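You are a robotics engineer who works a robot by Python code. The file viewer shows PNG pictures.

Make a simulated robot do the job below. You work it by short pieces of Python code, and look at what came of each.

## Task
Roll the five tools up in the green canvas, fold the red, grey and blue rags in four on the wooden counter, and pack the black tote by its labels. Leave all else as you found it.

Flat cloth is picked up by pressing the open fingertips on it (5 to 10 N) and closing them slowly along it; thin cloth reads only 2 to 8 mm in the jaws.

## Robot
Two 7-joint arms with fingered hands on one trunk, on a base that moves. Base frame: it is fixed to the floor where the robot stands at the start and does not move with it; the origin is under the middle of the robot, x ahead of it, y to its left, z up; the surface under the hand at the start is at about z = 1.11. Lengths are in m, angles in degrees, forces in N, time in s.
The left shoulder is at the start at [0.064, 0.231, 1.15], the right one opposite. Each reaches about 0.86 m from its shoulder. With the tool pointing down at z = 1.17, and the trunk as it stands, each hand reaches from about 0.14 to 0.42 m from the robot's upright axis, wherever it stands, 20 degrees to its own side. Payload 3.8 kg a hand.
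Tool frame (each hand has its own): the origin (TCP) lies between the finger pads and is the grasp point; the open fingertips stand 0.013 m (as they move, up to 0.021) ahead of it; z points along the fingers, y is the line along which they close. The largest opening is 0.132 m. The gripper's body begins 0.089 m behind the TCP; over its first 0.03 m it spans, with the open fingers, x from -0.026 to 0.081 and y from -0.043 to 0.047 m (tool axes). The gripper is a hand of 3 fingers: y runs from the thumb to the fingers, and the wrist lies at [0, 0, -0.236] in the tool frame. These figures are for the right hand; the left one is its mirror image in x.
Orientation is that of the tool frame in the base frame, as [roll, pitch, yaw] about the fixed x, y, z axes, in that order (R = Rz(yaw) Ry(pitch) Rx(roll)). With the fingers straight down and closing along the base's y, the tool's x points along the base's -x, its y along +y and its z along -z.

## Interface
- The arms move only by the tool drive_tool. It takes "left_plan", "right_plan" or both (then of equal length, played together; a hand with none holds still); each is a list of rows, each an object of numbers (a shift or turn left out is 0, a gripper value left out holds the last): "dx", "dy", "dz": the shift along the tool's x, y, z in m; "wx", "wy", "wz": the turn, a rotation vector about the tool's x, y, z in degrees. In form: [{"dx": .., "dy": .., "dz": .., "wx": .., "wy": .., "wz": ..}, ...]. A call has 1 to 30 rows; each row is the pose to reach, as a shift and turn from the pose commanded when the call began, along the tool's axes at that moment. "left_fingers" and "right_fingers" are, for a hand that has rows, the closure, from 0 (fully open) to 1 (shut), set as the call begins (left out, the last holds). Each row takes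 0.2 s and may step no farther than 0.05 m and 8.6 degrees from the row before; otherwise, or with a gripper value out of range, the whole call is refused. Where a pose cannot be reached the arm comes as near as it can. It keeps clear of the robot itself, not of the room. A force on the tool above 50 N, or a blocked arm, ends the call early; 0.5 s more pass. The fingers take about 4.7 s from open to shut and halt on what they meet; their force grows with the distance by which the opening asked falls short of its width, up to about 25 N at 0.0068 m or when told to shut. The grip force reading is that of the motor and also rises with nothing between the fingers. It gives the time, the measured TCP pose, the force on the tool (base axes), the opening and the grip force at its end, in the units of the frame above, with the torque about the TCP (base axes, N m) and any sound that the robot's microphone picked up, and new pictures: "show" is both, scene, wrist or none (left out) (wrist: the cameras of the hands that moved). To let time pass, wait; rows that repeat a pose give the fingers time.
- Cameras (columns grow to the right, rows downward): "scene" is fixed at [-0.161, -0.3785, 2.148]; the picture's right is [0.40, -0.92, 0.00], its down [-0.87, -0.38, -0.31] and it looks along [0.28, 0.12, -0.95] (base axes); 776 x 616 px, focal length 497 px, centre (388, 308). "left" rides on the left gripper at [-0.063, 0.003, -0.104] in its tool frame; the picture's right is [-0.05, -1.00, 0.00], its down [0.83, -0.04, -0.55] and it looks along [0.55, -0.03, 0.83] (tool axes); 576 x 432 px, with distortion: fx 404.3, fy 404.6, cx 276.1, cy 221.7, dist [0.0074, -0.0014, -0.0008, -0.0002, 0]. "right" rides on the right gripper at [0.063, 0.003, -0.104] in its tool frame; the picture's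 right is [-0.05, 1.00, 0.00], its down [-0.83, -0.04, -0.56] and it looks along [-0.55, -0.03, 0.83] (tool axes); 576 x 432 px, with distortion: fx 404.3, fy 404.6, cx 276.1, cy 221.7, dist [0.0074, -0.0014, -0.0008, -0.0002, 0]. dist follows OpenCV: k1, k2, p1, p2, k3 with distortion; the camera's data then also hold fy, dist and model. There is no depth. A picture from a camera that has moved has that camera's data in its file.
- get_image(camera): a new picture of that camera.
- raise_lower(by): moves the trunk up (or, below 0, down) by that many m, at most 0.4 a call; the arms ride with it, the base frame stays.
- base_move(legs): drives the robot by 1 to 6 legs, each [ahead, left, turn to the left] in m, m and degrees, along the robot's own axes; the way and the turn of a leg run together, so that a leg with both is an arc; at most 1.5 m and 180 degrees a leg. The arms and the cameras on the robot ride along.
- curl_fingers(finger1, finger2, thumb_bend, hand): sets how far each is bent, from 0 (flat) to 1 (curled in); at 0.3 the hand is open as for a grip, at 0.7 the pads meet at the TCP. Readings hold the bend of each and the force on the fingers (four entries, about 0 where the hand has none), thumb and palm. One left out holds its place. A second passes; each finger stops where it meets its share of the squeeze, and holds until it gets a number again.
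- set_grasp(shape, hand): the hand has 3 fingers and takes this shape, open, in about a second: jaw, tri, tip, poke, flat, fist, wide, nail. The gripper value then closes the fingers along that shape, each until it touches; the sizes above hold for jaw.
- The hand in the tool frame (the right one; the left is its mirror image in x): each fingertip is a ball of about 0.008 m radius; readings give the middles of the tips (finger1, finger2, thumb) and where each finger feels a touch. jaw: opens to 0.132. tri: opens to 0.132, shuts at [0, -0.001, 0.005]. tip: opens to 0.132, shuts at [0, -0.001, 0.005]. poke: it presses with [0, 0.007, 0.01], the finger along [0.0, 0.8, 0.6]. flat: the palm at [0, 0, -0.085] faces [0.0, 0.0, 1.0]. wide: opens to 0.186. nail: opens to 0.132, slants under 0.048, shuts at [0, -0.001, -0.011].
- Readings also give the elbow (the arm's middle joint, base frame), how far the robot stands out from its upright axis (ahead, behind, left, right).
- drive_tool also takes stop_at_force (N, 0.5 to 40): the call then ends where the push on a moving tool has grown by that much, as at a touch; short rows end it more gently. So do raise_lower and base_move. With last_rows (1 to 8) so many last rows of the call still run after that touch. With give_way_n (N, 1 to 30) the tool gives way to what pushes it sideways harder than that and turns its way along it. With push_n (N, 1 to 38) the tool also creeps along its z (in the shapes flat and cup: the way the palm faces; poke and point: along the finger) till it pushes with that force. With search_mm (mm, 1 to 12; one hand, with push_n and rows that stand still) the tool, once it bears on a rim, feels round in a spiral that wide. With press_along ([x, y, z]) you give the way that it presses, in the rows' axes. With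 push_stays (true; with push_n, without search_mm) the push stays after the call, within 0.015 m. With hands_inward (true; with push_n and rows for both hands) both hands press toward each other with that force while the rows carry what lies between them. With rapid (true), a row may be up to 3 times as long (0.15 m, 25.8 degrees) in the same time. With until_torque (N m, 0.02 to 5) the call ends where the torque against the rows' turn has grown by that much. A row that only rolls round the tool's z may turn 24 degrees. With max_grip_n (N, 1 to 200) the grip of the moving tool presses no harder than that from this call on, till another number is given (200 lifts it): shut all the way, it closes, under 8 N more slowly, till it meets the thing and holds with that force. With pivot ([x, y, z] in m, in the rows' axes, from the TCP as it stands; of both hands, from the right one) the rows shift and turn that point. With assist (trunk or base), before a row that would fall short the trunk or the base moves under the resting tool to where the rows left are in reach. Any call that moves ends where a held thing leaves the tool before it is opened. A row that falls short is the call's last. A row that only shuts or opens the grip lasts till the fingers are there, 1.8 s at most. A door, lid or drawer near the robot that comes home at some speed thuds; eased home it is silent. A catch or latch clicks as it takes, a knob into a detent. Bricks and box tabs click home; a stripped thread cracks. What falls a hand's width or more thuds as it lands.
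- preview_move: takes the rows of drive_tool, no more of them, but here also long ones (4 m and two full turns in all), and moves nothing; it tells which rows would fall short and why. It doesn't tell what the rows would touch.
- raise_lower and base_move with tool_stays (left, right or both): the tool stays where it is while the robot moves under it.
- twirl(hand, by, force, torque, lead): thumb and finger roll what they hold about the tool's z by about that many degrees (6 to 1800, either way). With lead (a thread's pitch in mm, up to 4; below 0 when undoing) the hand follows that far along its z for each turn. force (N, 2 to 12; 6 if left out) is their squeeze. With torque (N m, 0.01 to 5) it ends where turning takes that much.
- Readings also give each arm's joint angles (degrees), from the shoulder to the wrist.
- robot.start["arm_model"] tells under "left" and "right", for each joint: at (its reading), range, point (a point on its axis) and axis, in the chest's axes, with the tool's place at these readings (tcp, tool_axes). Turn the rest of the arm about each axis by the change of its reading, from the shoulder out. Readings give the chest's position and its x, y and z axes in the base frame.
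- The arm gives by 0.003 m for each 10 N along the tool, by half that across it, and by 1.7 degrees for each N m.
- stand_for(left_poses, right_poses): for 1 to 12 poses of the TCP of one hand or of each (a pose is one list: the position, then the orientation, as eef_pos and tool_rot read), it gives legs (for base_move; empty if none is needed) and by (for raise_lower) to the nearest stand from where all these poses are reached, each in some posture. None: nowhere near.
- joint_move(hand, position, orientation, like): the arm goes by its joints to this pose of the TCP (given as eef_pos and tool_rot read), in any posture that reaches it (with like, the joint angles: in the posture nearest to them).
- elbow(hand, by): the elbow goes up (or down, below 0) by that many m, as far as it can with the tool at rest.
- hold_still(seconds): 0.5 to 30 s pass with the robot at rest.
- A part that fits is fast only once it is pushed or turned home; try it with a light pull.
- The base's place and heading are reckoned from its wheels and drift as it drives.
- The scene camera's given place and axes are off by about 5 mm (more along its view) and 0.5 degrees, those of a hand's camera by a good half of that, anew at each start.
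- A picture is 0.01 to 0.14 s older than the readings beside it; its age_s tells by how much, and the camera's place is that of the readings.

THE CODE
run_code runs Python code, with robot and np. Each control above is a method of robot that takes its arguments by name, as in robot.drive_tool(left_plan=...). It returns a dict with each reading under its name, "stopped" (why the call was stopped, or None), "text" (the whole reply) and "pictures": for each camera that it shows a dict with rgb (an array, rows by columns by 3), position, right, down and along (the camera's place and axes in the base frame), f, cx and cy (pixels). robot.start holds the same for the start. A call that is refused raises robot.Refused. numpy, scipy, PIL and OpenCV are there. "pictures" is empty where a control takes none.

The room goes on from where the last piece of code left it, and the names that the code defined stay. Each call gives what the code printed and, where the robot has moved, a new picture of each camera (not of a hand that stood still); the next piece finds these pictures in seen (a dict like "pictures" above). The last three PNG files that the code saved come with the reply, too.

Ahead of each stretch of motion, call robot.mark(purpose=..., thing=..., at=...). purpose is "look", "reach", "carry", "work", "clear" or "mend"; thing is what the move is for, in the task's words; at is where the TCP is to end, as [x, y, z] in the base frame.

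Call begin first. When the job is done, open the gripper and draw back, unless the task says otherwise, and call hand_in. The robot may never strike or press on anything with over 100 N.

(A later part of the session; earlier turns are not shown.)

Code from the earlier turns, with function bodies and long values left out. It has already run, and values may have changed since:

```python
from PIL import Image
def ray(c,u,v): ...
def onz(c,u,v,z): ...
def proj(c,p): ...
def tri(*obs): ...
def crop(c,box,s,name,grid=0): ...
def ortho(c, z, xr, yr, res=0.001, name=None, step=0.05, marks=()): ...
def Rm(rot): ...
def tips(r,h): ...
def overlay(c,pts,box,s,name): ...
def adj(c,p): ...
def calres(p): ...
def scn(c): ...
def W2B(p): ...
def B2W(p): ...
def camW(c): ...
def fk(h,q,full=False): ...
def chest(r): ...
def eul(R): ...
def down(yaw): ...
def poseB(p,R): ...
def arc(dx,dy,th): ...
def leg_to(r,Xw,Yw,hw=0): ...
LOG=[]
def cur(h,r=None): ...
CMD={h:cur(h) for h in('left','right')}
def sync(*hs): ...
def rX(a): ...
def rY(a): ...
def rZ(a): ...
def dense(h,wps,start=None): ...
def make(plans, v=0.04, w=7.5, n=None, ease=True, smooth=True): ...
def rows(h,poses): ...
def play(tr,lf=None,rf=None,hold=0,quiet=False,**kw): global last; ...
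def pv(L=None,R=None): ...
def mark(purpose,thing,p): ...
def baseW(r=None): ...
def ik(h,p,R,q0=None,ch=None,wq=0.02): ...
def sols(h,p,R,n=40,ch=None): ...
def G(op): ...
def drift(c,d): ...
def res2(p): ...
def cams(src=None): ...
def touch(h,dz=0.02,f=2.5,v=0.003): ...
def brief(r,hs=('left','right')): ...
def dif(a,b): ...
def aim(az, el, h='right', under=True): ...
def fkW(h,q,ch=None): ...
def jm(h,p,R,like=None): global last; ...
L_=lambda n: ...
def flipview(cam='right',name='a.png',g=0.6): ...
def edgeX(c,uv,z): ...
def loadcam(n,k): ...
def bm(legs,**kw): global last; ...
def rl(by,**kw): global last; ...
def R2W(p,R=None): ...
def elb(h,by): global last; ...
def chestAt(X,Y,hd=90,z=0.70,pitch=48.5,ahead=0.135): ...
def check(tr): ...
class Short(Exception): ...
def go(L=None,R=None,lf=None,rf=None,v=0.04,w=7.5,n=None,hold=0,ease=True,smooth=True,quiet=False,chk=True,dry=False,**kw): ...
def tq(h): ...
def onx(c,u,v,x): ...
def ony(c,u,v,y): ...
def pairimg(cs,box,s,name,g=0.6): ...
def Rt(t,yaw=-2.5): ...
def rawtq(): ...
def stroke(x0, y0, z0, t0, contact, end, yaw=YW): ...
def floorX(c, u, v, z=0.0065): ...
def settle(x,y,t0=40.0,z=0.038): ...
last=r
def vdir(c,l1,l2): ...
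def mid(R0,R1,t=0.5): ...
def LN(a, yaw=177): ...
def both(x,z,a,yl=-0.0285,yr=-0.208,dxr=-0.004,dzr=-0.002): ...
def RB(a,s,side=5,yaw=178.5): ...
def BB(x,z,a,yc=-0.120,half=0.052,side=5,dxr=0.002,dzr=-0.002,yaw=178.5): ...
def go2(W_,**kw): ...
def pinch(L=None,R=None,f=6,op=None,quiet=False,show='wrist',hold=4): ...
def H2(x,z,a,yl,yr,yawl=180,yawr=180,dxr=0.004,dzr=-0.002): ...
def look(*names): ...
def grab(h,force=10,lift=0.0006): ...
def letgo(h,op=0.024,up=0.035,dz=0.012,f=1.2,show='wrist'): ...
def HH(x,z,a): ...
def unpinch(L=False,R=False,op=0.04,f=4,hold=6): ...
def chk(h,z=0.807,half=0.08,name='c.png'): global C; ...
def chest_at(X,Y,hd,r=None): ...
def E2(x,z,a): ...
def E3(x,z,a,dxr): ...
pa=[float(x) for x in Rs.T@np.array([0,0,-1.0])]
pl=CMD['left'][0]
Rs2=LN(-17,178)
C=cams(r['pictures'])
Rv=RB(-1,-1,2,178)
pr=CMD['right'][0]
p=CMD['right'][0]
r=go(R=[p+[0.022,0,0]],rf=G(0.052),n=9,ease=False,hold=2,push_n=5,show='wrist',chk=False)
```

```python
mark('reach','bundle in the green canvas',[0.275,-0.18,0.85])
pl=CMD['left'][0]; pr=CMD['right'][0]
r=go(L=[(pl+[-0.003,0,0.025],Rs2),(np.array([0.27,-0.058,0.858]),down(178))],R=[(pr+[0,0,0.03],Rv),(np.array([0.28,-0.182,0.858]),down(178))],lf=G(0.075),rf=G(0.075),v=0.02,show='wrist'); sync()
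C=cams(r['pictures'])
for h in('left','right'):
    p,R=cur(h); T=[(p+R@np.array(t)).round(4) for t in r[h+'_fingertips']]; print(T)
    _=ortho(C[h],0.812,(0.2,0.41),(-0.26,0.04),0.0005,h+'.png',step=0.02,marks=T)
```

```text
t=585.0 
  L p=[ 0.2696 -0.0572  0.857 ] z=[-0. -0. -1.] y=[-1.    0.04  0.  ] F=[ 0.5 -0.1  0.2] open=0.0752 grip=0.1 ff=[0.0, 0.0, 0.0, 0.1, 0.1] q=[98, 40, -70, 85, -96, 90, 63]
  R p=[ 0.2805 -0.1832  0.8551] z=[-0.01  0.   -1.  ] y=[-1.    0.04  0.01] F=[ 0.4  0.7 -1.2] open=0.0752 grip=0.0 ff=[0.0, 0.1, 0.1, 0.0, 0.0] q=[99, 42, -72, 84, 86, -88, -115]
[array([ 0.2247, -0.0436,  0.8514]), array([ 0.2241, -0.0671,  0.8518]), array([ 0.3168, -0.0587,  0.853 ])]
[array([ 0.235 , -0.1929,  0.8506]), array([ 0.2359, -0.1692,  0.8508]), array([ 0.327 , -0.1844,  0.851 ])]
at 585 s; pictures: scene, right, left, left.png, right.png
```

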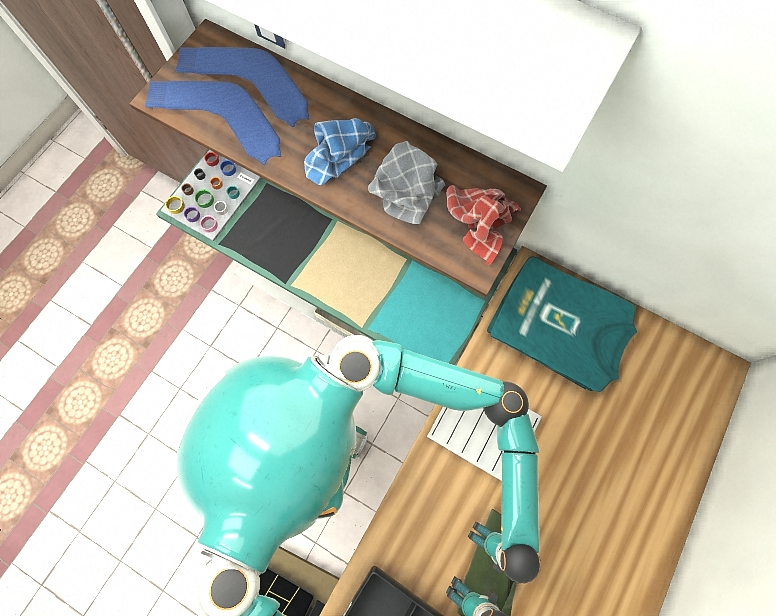

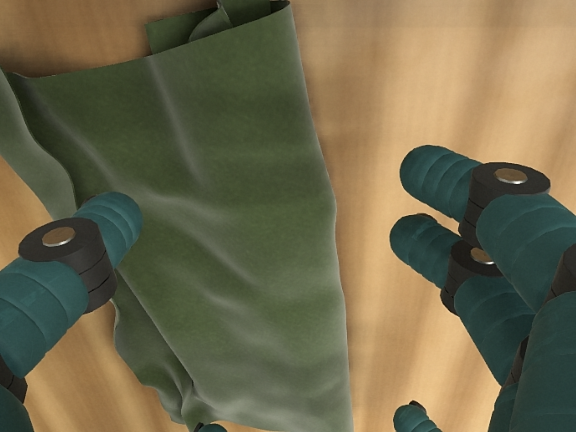

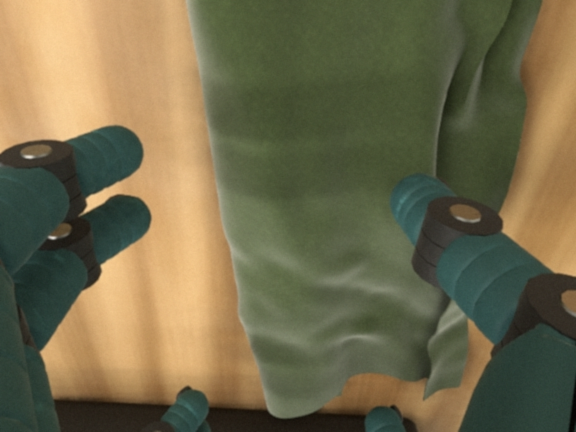

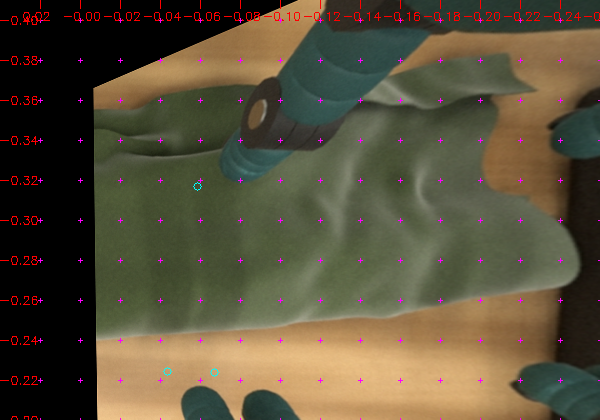

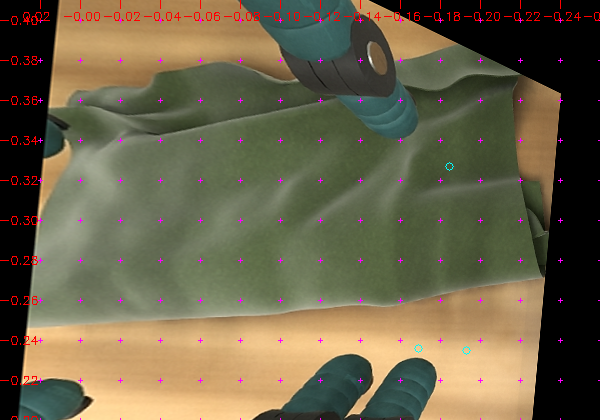

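```python
C=look()
ortho(C['scene'],0.81,(0.0,0.6),(-0.45,0.25),0.001,'a.png')
ortho(C['left'],0.81,(0.18,0.42),(-0.2,0.08),0.0005,'b.png',step=0.02)
ortho(C['right'],0.81,(0.18,0.42),(-0.3,-0.02),0.0005,'c.png',step=0.02)
print(cur('left'),cur('right'))
```

```text
(array([ 0.2696, -0.0572,  0.857 ]), array([[-0.0389, -0.9992, -0.0001],
       [-0.9992,  0.0389, -0.0035],
       [ 0.0035,  0.    , -1.    ]])) (array([ 0.2805, -0.1832,  0.8551]), array([[-0.0354, -0.9993, -0.0069],
       [-0.9994,  0.0354,  0.0037],
       [-0.0035,  0.007 , -1.    ]]))
at 585 s; pictures: a.png, b.png, c.png
```

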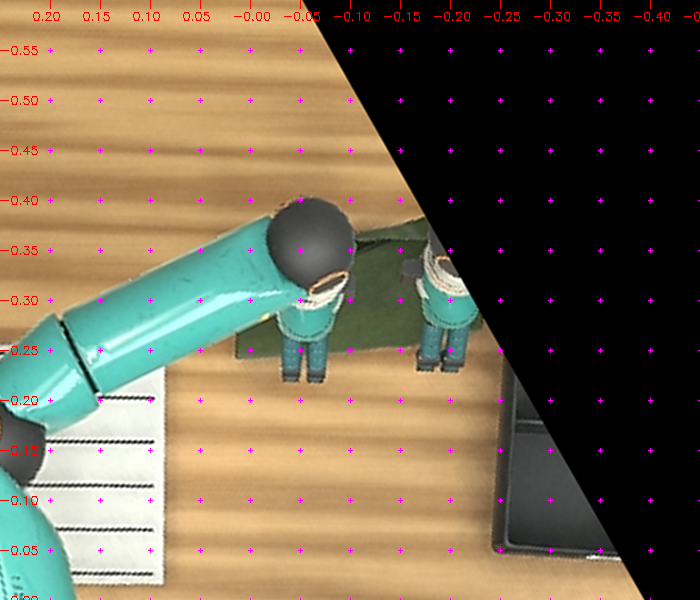

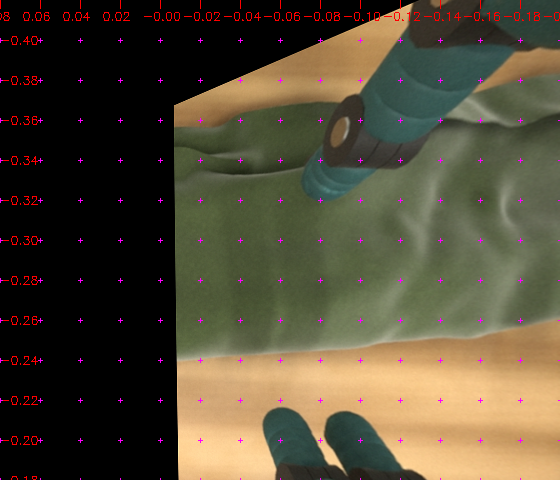

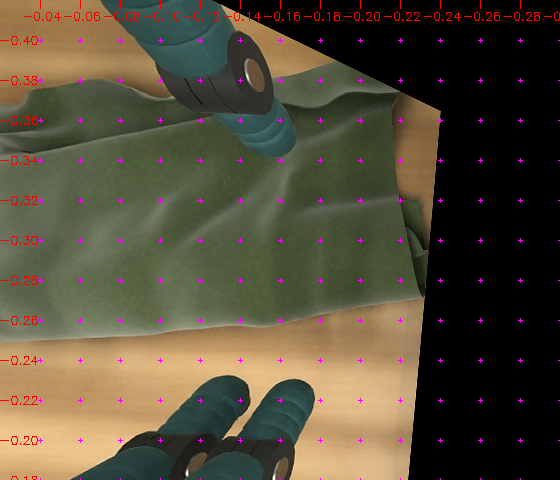

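```python
crop(C['left'],(0,0,576,432),1.6,'a.png',grid=50)
crop(C['right'],(0,0,576,432),1.6,'b.png',grid=50)
crop(C['scene'],(0,0,776,616),1.3,'c.png',grid=50)
print(last['left_fingertips'],last['right_fingertips'])
```

```text
[[-0.0119, 0.0454, 0.0056], [0.0116, 0.0451, 0.0052], [-0.0004, -0.0472, 0.004]] [[0.0113, 0.0451, 0.0048], [-0.0124, 0.045, 0.0047], [-0.0005, -0.0466, 0.0038]]
at 585 s; pictures: a.png, b.png, c.png
```

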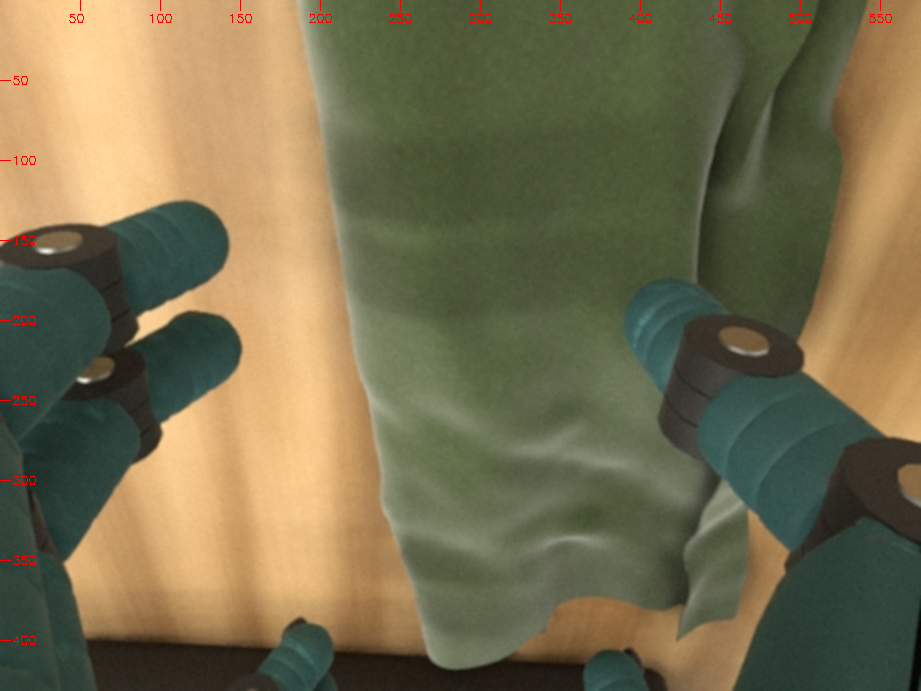

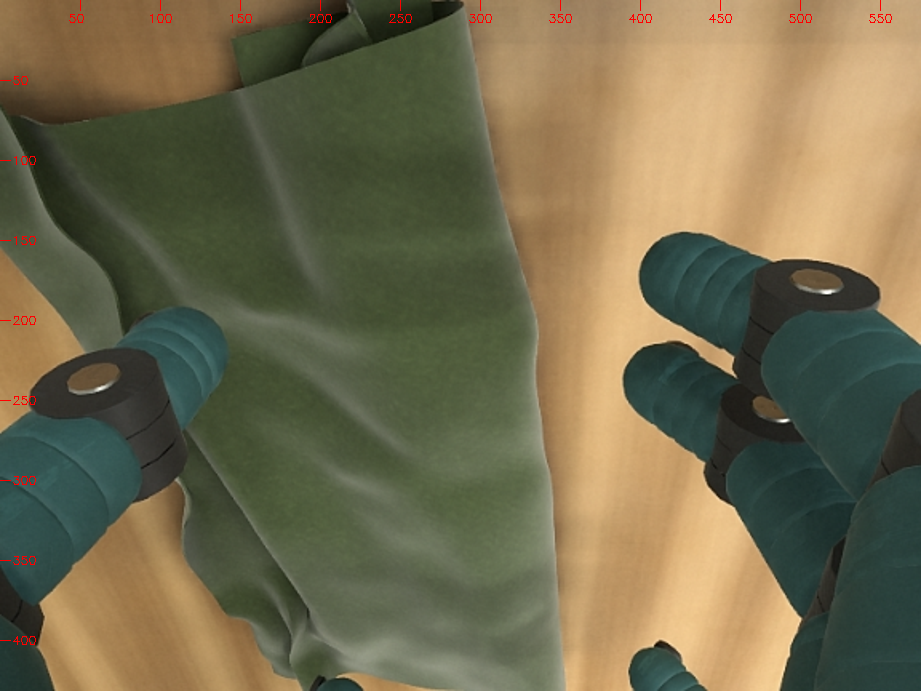

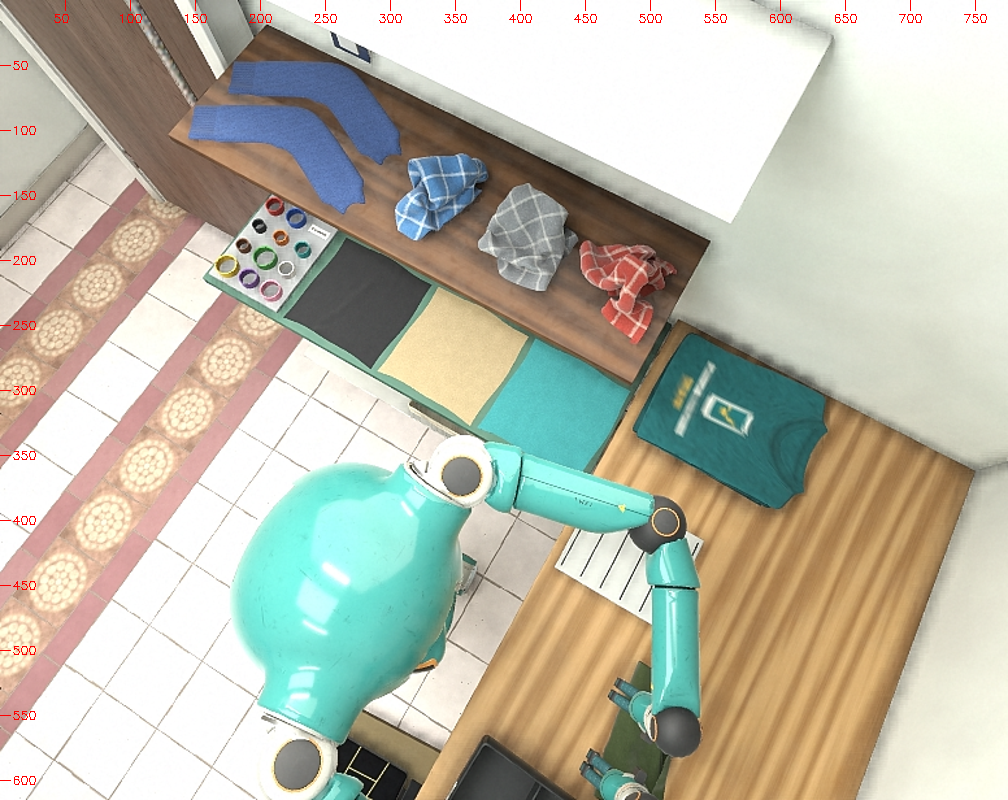

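```python
mark('reach','green canvas roll',[0.277,-0.06,0.815])
r=go2([((np.array([0.277,-0.060,0.838]),down(185)),(np.array([0.292,-0.178,0.837]),down(185))),
       ((np.array([0.277,-0.060,0.8155]),down(185)),(np.array([0.292,-0.178,0.8142]),down(185)))],v=0.008,stop_at_force=5,show='wrist')
```

```text
t=587.3 
  L p=[ 0.2771 -0.0601  0.8156] z=[-0.  0. -1.] y=[-1.   -0.09  0.  ] F=[0.5 0.2 0.4] open=0.0752 grip=0.1 ff=[0.0, 0.0, 0.1, 0.0, 0.1] q=[95, 36, -72, 80, -99, 86, 68]
  R p=[ 0.2923 -0.178   0.8138] z=[ 0. -0. -1.] y=[-1.   -0.09  0.  ] F=[ 0.6  0.5 -1.3] open=0.0752 grip=0.0 ff=[0.0, 0.0, 0.0, 0.0, 0.0] q=[96, 38, -73, 78, 83, -84, -124]
at 587 s; pictures: scene, right, left
```

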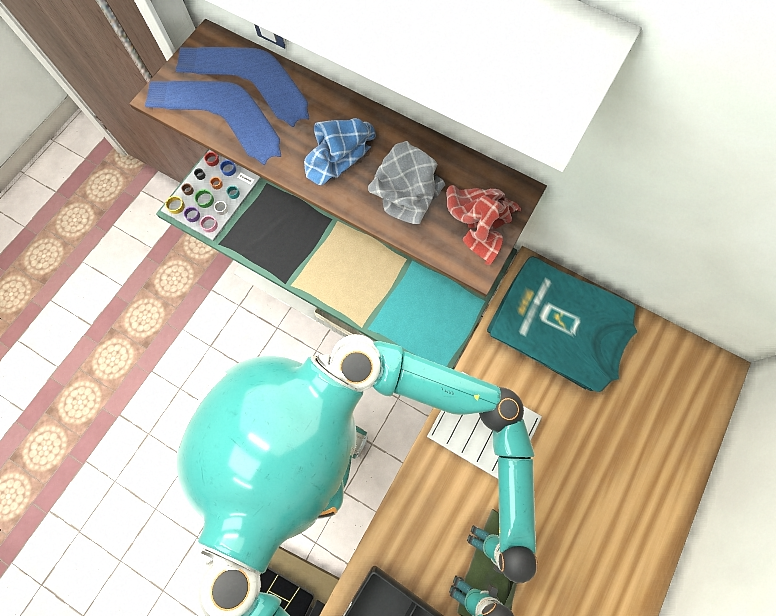

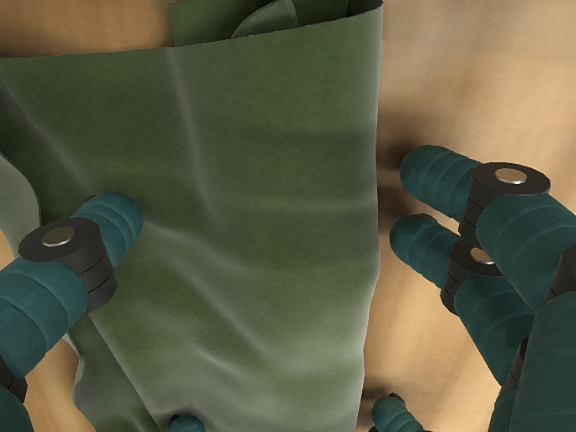

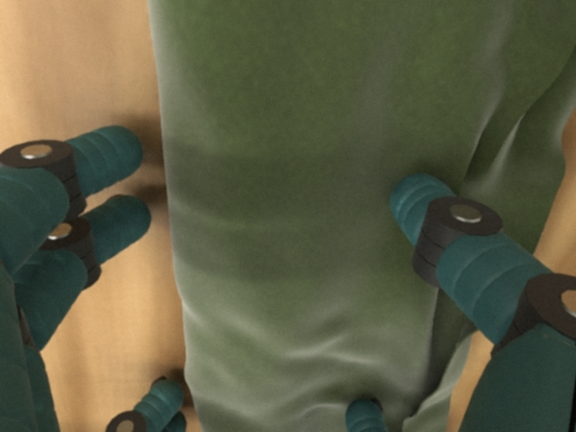

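```python
mark('work','green canvas roll',[0.277,-0.06,0.8143])
r=go2([((np.array([0.277,-0.060,0.8143]),down(185)),(np.array([0.292,-0.178,0.8128]),down(185)))],n=1,hold=5,lf=G(0.032),rf=G(0.032),max_grip_n=4,show='wrist')
print(last['left_fingertips'],last['right_fingertips'])
```

```text
t=589.0 
  L p=[ 0.277  -0.0604  0.8142] z=[-0.  0. -1.] y=[-1.   -0.09  0.  ] F=[ 0.6 -0.   1.4] open=0.0367 grip=4.2 ff=[0.0, 0.0, 0.0, 0.1, 0.0] q=[95, 36, -72, 80, -99, 86, 68]
  R p=[ 0.292  -0.1776  0.813 ] z=[-0. -0. -1.] y=[-1.   -0.09  0.  ] F=[ 0.6  0.7 -1.5] open=0.0333 grip=3.8 ff=[0.0, 0.0, 0.0, 0.0, 0.0] q=[96, 38, -73, 78, 83, -84, -124]
[[-0.0119, 0.0238, 0.0053], [0.0123, 0.026, 0.0045], [-0.0001, -0.026, 0.0041]] [[0.0119, 0.0213, 0.0049], [-0.0126, 0.0228, 0.0049], [0.0001, -0.0242, 0.0031]]
at 589 s; pictures: scene, right, left
```

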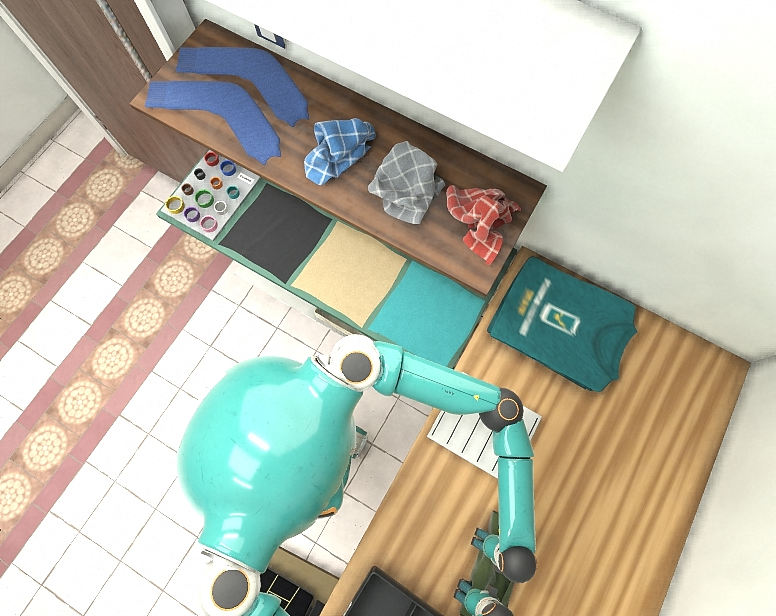

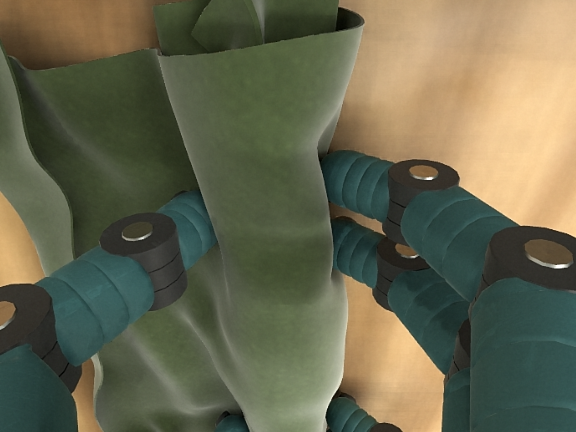

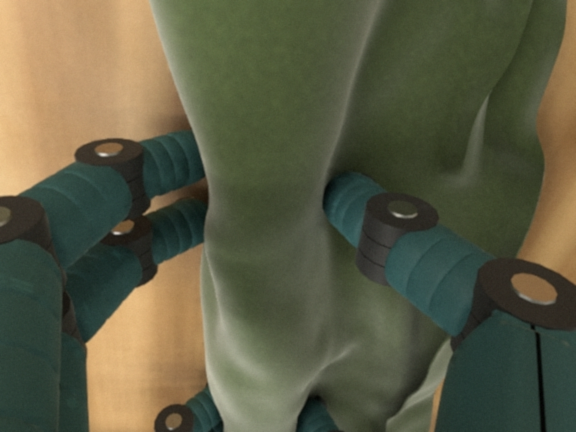

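```python
mark('work','green canvas roll',[0.277,-0.06,0.845])
r=go2([((np.array([0.277,-0.060,0.8143]),down(185)),(np.array([0.292,-0.178,0.8128]),down(185)))],n=1,hold=1,lf=G(0.028),rf=G(0.026),max_grip_n=5,quiet=True)
r=go2([((np.array([0.279,-0.060,0.845]),down(184)),(np.array([0.292,-0.178,0.8435]),down(184)))],v=0.008,hold=2,show='wrist')
print(last['left_fingertips'],last['right_fingertips'])
```

```text
t=592.8 STOPPED: stopped in row 7 (right hand): the held thing left the tool; the commanded pose is now the measured one 
  L p=[ 0.2786 -0.0604  0.845 ] z=[-0.01  0.   -1.  ] y=[-1.   -0.07  0.01] F=[ 0.3 -0.2  0.3] open=0.0278 grip=0.0 ff=[0.0, 0.1, 0.1, 0.1, 0.1] q=[98, 37, -70, 81, -97, 89, 67]
  R p=[ 0.2918 -0.178   0.8435] z=[ 0.  0. -1.] y=[-1.   -0.07 -0.  ] F=[ 0.6  0.9 -1.6] open=0.0248 grip=0.0 ff=[0.0, 0.1, 0.1, 0.0, 0.0] q=[98, 40, -72, 80, 84, -87, -123]
[[-0.0119, 0.0213, 0.0044], [0.0115, 0.0209, 0.0049], [0.0005, -0.0233, 0.003]] [[0.0119, 0.0194, 0.0059], [-0.0128, 0.02, 0.0051], [0.0002, -0.0217, 0.0045]]
at 593 s; pictures: scene, right, left
```

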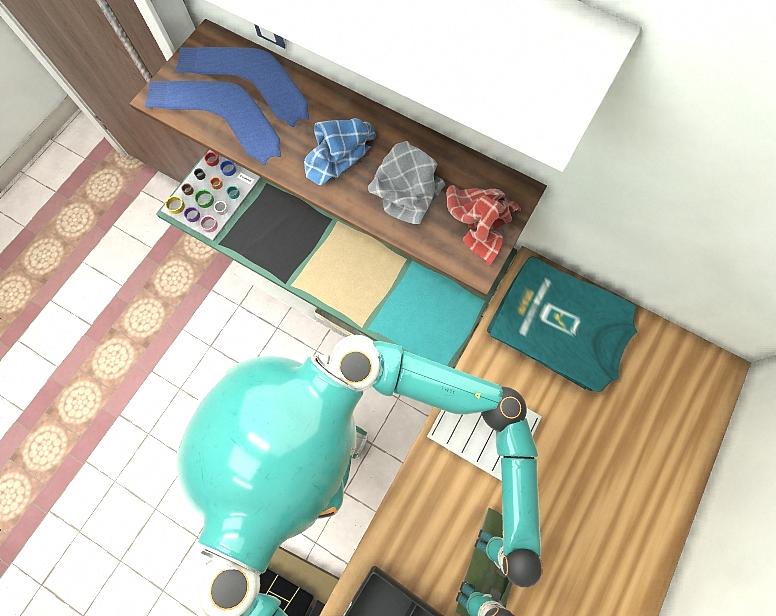

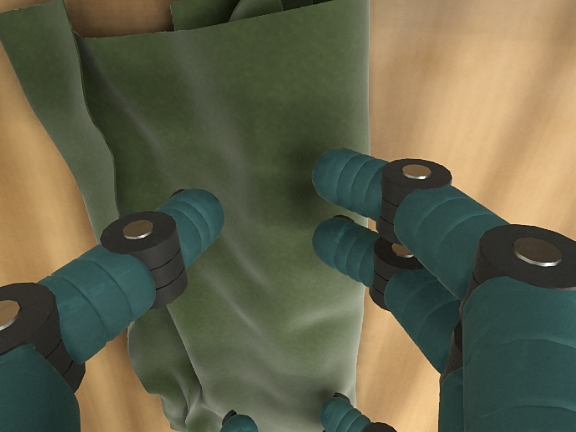

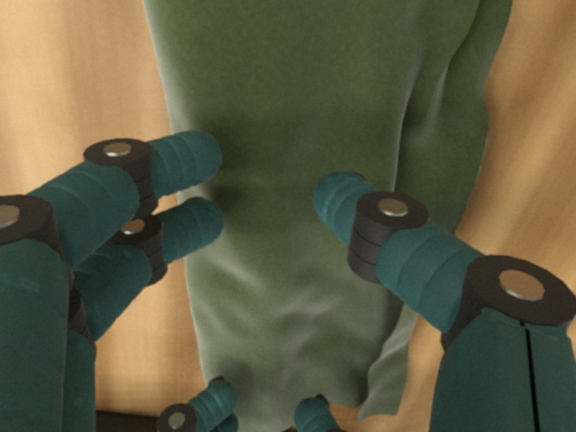

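```python
sync()
mark('mend','green canvas roll',[0.277,-0.06,0.8137])
r=go2([((np.array([0.278,-0.060,0.843]),down(185)),(np.array([0.292,-0.176,0.8415]),down(185)))],n=1,hold=3,lf=G(0.07),rf=G(0.07),quiet=True)
r=go2([((np.array([0.277,-0.060,0.8137]),down(185)),(np.array([0.292,-0.174,0.8122]),down(185)))],v=0.008,stop_at_force=5,show='wrist')
```

```text
t=595.9 
  L p=[ 0.2772 -0.0603  0.8136] z=[ 0. -0. -1.] y=[-1.   -0.09  0.  ] F=[0.6 0.1 0.4] open=0.0690 grip=0.1 ff=[0.0, 0.0, 0.0, 0.0, 0.0] q=[95, 37, -71, 80, -99, 86, 68]
  R p=[ 0.2921 -0.1746  0.8116] z=[ 0. -0. -1.] y=[-1.   -0.09 -0.  ] F=[ 0.6  1.  -1.4] open=0.0703 grip=0.0 ff=[0.0, 0.0, 0.0, 0.0, 0.0] q=[96, 38, -73, 78, 82, -85, -124]
at 596 s; pictures: scene, right, left
```

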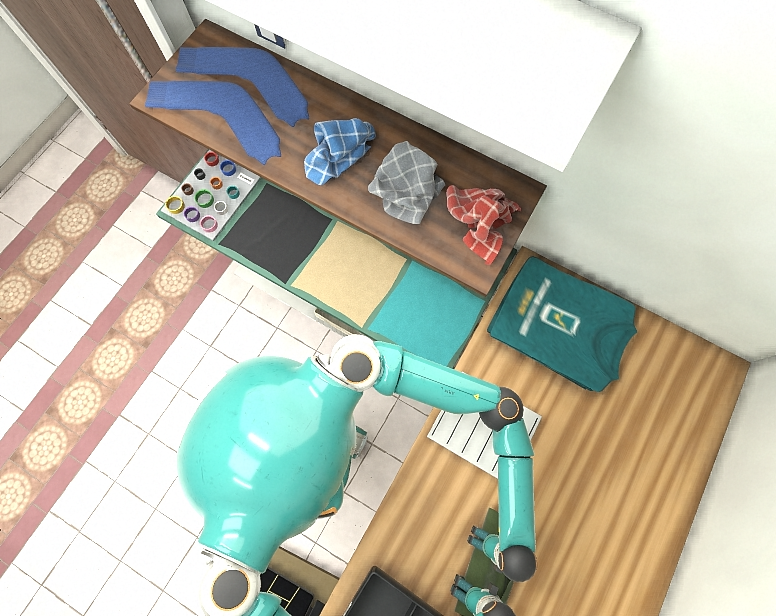

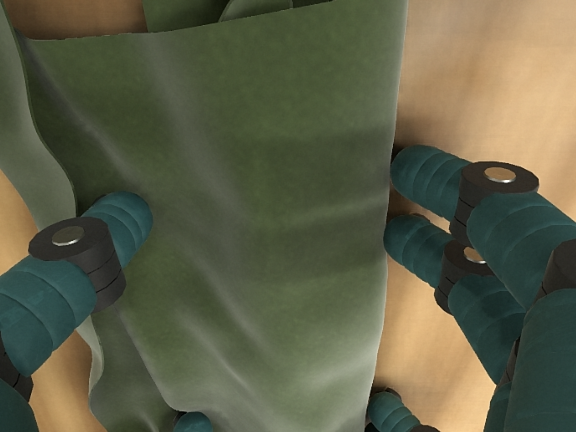

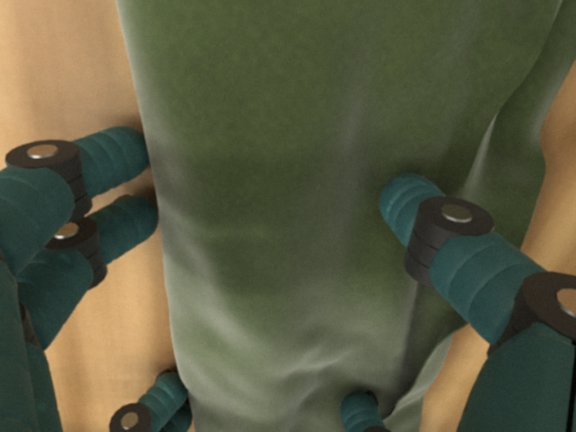

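```python
mark('work','green canvas roll',[0.277,-0.06,0.8125])
r=go2([((np.array([0.277,-0.060,0.8125]),down(185)),(np.array([0.292,-0.1745,0.8108]),down(185)))],n=1,hold=9,lf=1.0,rf=1.0,max_grip_n=6,show='wrist')
print(last['left_fingertips'],last['right_fingertips'])
```

```text
t=598.6 
  L p=[ 0.2761 -0.0598  0.8137] z=[-0. -0. -1.] y=[-1.   -0.08  0.  ] F=[-0.9 -0.2  3. ] open=0.0432 grip=0.0 ff=[0.6, 0.9, 0.0, 0.1, 0.0] q=[95, 37, -71, 81, -99, 86, 68]
  R p=[ 0.2918 -0.1744  0.8119] z=[ 0.  0. -1.] y=[-1.   -0.09 -0.  ] F=[ 1.   0.6 -1.3] open=0.0158 grip=0.1 ff=[0.1, 0.0, 0.0, 0.0, 0.0] q=[96, 38, -73, 78, 82, -85, -124]
[[-0.0122, 0.0237, 0.0062], [0.0121, 0.0257, 0.0061], [-0.0001, -0.0375, 0.0049]] [[0.0118, 0.0133, 0.0059], [-0.0117, 0.0186, 0.0065], [0.0, -0.02, 0.005]]
at 599 s; pictures: scene, right, left
```

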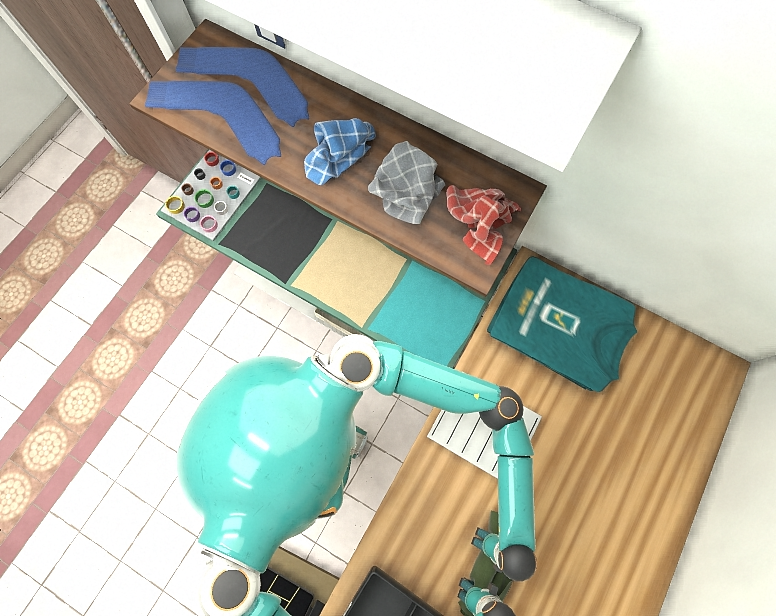

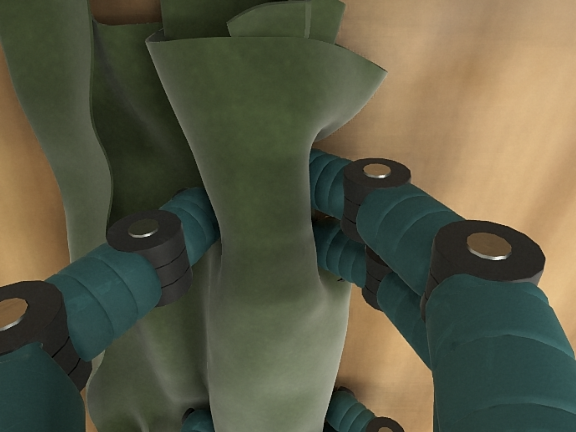

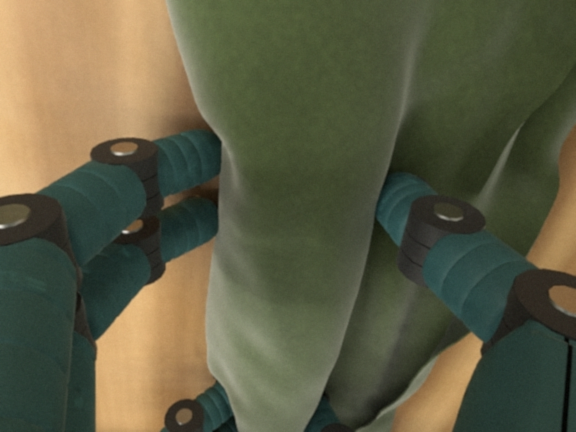

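```python
r=robot.hold_still(seconds=1.0); last=r; LOG.append(r); brief(r); print(last['left_fingertips'],last['right_fingertips'])
C=look('left','right')
a=np.hstack([C['left']['rgb'],C['right']['rgb']]); Image.fromarray(a).save('a.png')
```

```text
t=600.3 
  L p=[ 0.2766 -0.0597  0.8136] z=[ 0. -0. -1.] y=[-1.   -0.08  0.  ] F=[ 0.3 -0.5  1.6] open=0.0432 grip=5.7 ff=[0.0, 0.1, 0.0, 0.1, 0.0] q=[95, 37, -71, 81, -99, 86, 68]
  R p=[ 0.292  -0.1744  0.8121] z=[ 0.  0. -1.] y=[-1.   -0.09 -0.  ] F=[ 1.4  0.8 -0.4] open=0.0160 grip=6.2 ff=[0.0, 0.1, 0.1, 0.0, 0.0] q=[96, 38, -73, 78, 82, -85, -124]
[[-0.0118, 0.0163, 0.0059], [0.0119, 0.02, 0.005], [0.0009, -0.043, 0.0047]] [[0.0118, 0.0133, 0.0059], [-0.0121, 0.0159, 0.0052], [0.0, -0.02, 0.005]]
at 601 s; pictures: scene, left, a.png
```

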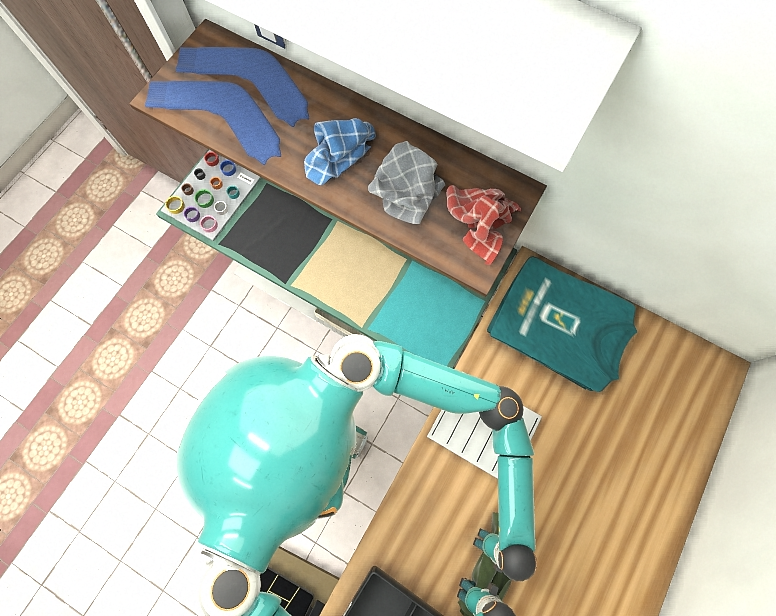

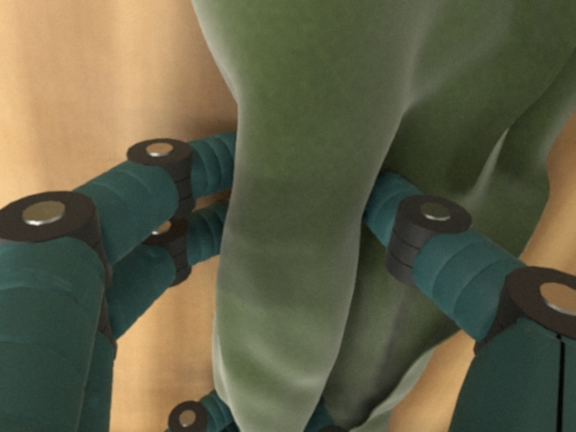

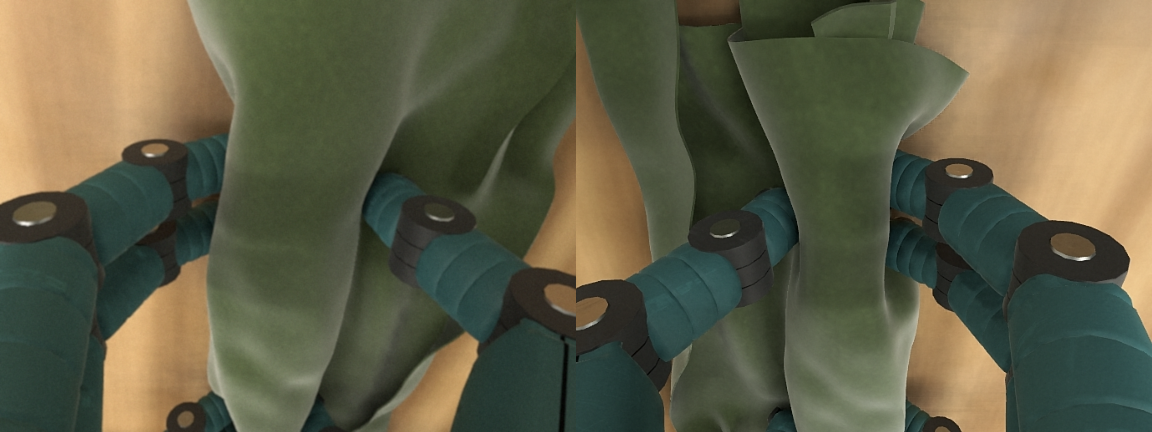

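```python
mark('work','green canvas roll',[0.277,-0.06,0.838])
r=go2([((np.array([0.277,-0.060,0.838]),down(185)),(np.array([0.292,-0.1745,0.8365]),down(185)))],v=0.005,hold=2,show='wrist')
print(last['left_fingertips'],last['right_fingertips'])
```

```text
t=603.5 
  L p=[ 0.2773 -0.0596  0.8381] z=[ 0. -0. -1.] y=[-1.   -0.09  0.  ] F=[ 0.4 -0.5 -0.5] open=0.0318 grip=6.0 ff=[0.2, 0.1, 0.1, 0.0, 0.1] q=[97, 38, -70, 82, -97, 88, 68]
  R p=[ 0.292  -0.1736  0.8371] z=[ 0.  0. -1.] y=[-1.   -0.09 -0.  ] F=[ 0.6  1.2 -2.4] open=0.0065 grip=6.1 ff=[0.0, 0.1, 0.0, 0.0, 0.0] q=[97, 38, -72, 79, 84, -87, -124]
[[-0.012, 0.0102, 0.0058], [0.0119, 0.0133, 0.0042], [0.0004, -0.0362, 0.0044]] [[0.0115, 0.0064, 0.0057], [-0.0121, 0.0101, 0.0037], [-0.0001, -0.0109, 0.003]]
at 604 s; pictures: scene, right, left
```

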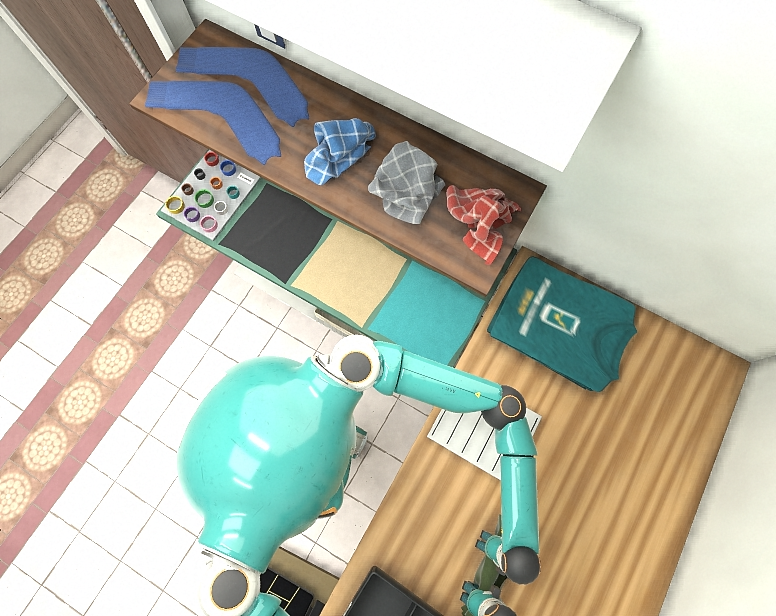

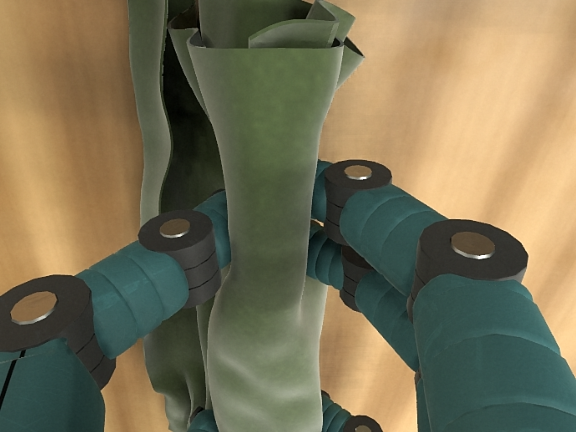

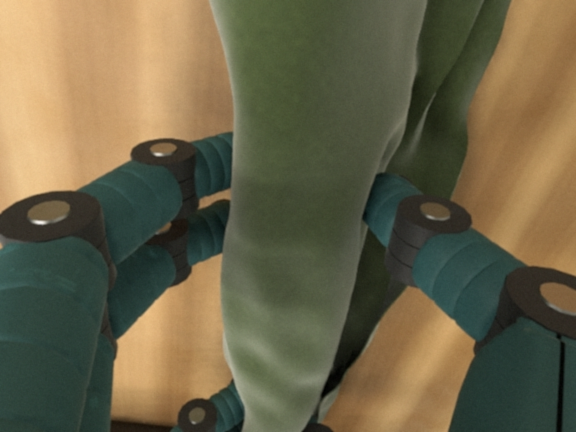

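```python
mark('work','green canvas roll',[0.29,-0.06,0.885])
r=go2([((np.array([0.290,-0.060,0.885]),down(182)),(np.array([0.299,-0.1745,0.8835]),down(182)))],v=0.012,hold=1,show='wrist')
print(last['left_fingertips'],last['right_fingertips'])
for xx,a in[(0.39,0),(0.40,0),(0.41,5),(0.42,10)]:
    print(xx,a); go2([H2(xx,0.82,a,-0.06,-0.175)],dry=True)
```

```text
t=605.2 
  L p=[ 0.2897 -0.0598  0.8855] z=[ 0.  0. -1.] y=[-1.   -0.04 -0.  ] F=[ 0.2 -0.4 -0.3] open=0.0318 grip=6.3 ff=[0.3, 0.1, 0.0, 0.1, 0.0] q=[101, 38, -68, 79, -94, 92, 64]
  R p=[ 0.2992 -0.1743  0.8843] z=[ 0.  0. -1.] y=[-1.   -0.04 -0.  ] F=[ 0.7  0.7 -2.4] open=0.0065 grip=6.4 ff=[0.0, 0.0, 0.1, 0.0, 0.0] q=[101, 39, -69, 78, 86, -91, -122]
[[-0.012, 0.0102, 0.0058], [0.0119, 0.0133, 0.0042], [-0.0002, -0.0371, 0.0047]] [[0.0115, 0.0064, 0.0057], [-0.0121, 0.0101, 0.0037], [-0.0001, -0.0109, 0.003]]
0.39 0
dry True 5
0.4 0
dry True 5
0.41 5
dry True 5
0.42 10
dry True 5
at 606 s; pictures: scene, right, left
```

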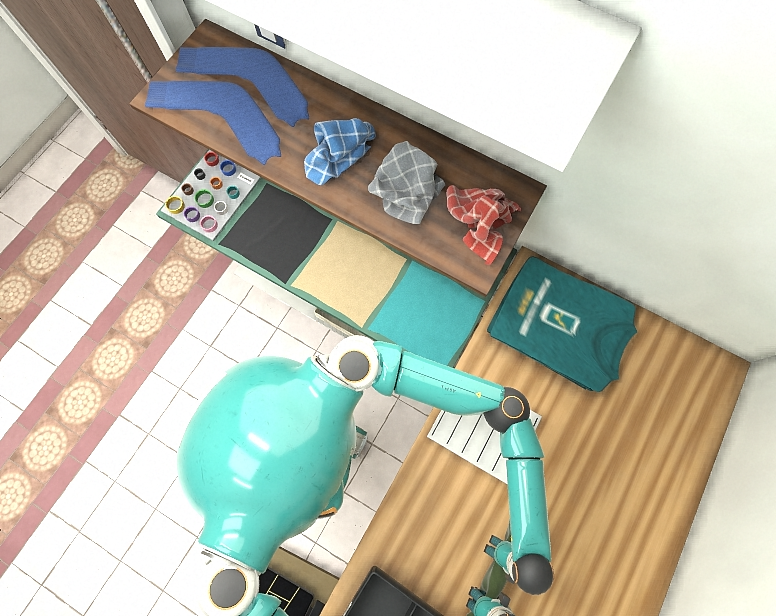

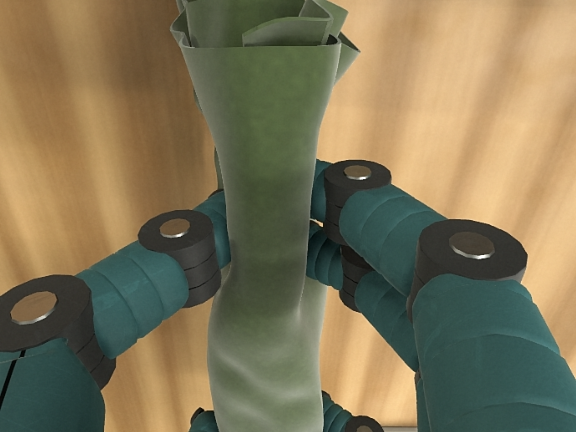

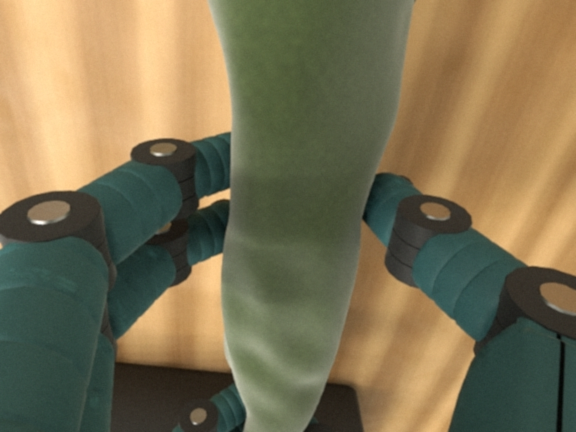

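```python
mark('carry','green canvas roll',[0.42,-0.06,0.817])
r=go2([H2(0.325,0.873,2,-0.06,-0.1745,dxr=0.006,dzr=-0.0015),H2(0.375,0.840,6,-0.06,-0.1745,dxr=0.006,dzr=-0.0015),H2(0.42,0.822,8,-0.06,-0.1745,dxr=0.006,dzr=-0.0015)],v=0.015,show='wrist')
```

```text
t=608.6 
  L p=[ 0.4191 -0.0596  0.8228] z=[ 0.14  0.   -0.99] y=[-0.99  0.   -0.14] F=[-0.6 -0.3  2.2] open=0.0200 grip=5.4 ff=[1.6, 0.0, 0.0, 0.0, 0.0] q=[103, 18, -71, 31, -101, 78, 34]
  R p=[ 0.4258 -0.173   0.8241] z=[ 0.14  0.   -0.99] y=[-0.99  0.   -0.14] F=[-1.1  1.2  3.2] open=0.0075 grip=5.2 ff=[0.2, 2.7, 0.0, 0.0, 0.0] q=[103, 19, -71, 30, 80, -78, -147]
at 609 s; pictures: scene, right, left
```

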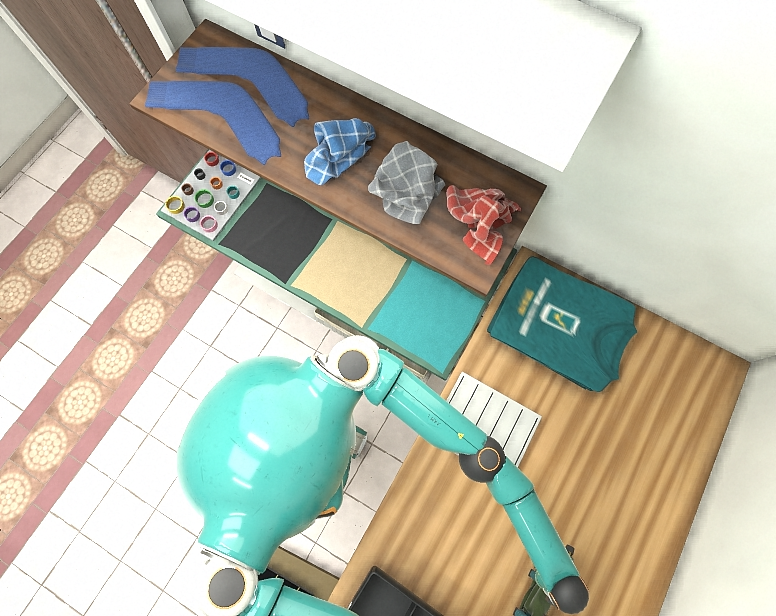

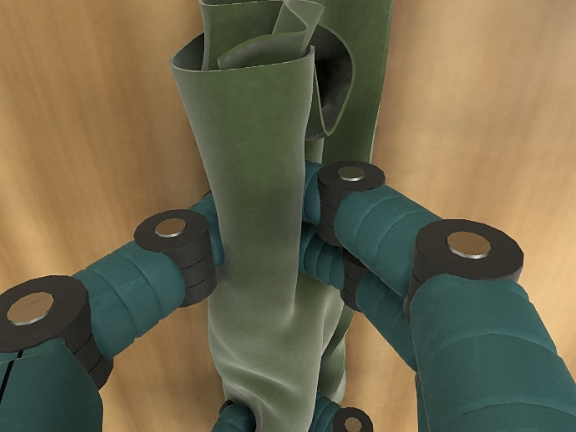

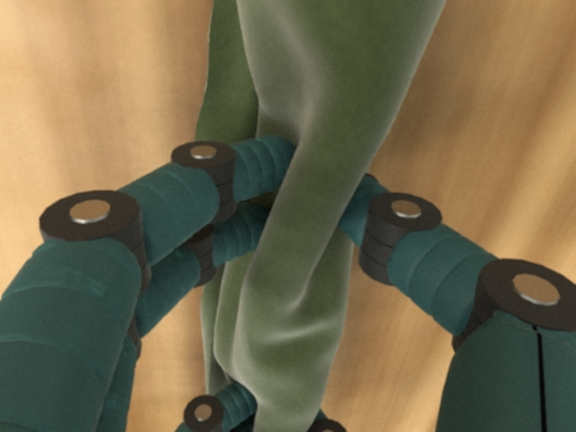

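```python
mark('clear','green canvas roll',[0.40,-0.06,0.885])
r=go2([H2(0.4195,0.8245,8,-0.06,-0.1735,dxr=0.006,dzr=0.0005)],n=1,hold=6,lf=G(0.052),rf=G(0.046),show='wrist')
a=np.hstack([r['pictures']['left']['rgb'],r['pictures']['right']['rgb']]); Image.fromarray(a).save('a.png')
r=go2([H2(0.415,0.85,8,-0.06,-0.1735,dxr=0.006,dzr=0.0005),H2(0.40,0.89,8,-0.06,-0.1735,dxr=0.006,dzr=0.0005)],v=0.015,show='wrist')
```

```text
t=611.2 
  L p=[ 0.4192 -0.0598  0.8255] z=[ 0.14  0.   -0.99] y=[-0.99  0.   -0.14] F=[ 0.4 -0.3  0.2] open=0.0522 grip=0.0 ff=[0.1, 0.0, 0.0, 0.0, 0.0] q=[103, 19, -71, 32, -101, 78, 35]
  R p=[ 0.4256 -0.1728  0.8259] z=[ 0.14  0.   -0.99] y=[-0.99  0.   -0.14] F=[ 0.6  0.4 -1.9] open=0.0462 grip=0.0 ff=[0.0, 0.0, 0.0, 0.0, 0.0] q=[103, 20, -71, 31, 80, -78, -146]
t=612.9 
  L p=[ 0.4005 -0.0594  0.89  ] z=[ 0.14  0.   -0.99] y=[-0.99  0.   -0.14] F=[ 0.4 -0.1  0.1] open=0.0522 grip=0.0 ff=[0.0, 0.0, 0.0, 0.0, 0.0] q=[106, 27, -70, 49, -99, 85, 43]
  R p=[ 0.4064 -0.173   0.8912] z=[ 0.14  0.   -0.99] y=[-0.99  0.   -0.14] F=[ 0.4  0.5 -1.8] open=0.0462 grip=0.0 ff=[0.1, 0.0, 0.1, 0.1, 0.0] q=[106, 29, -71, 48, 82, -84, -137]
at 613 s; pictures: scene, right, left, a.png
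```

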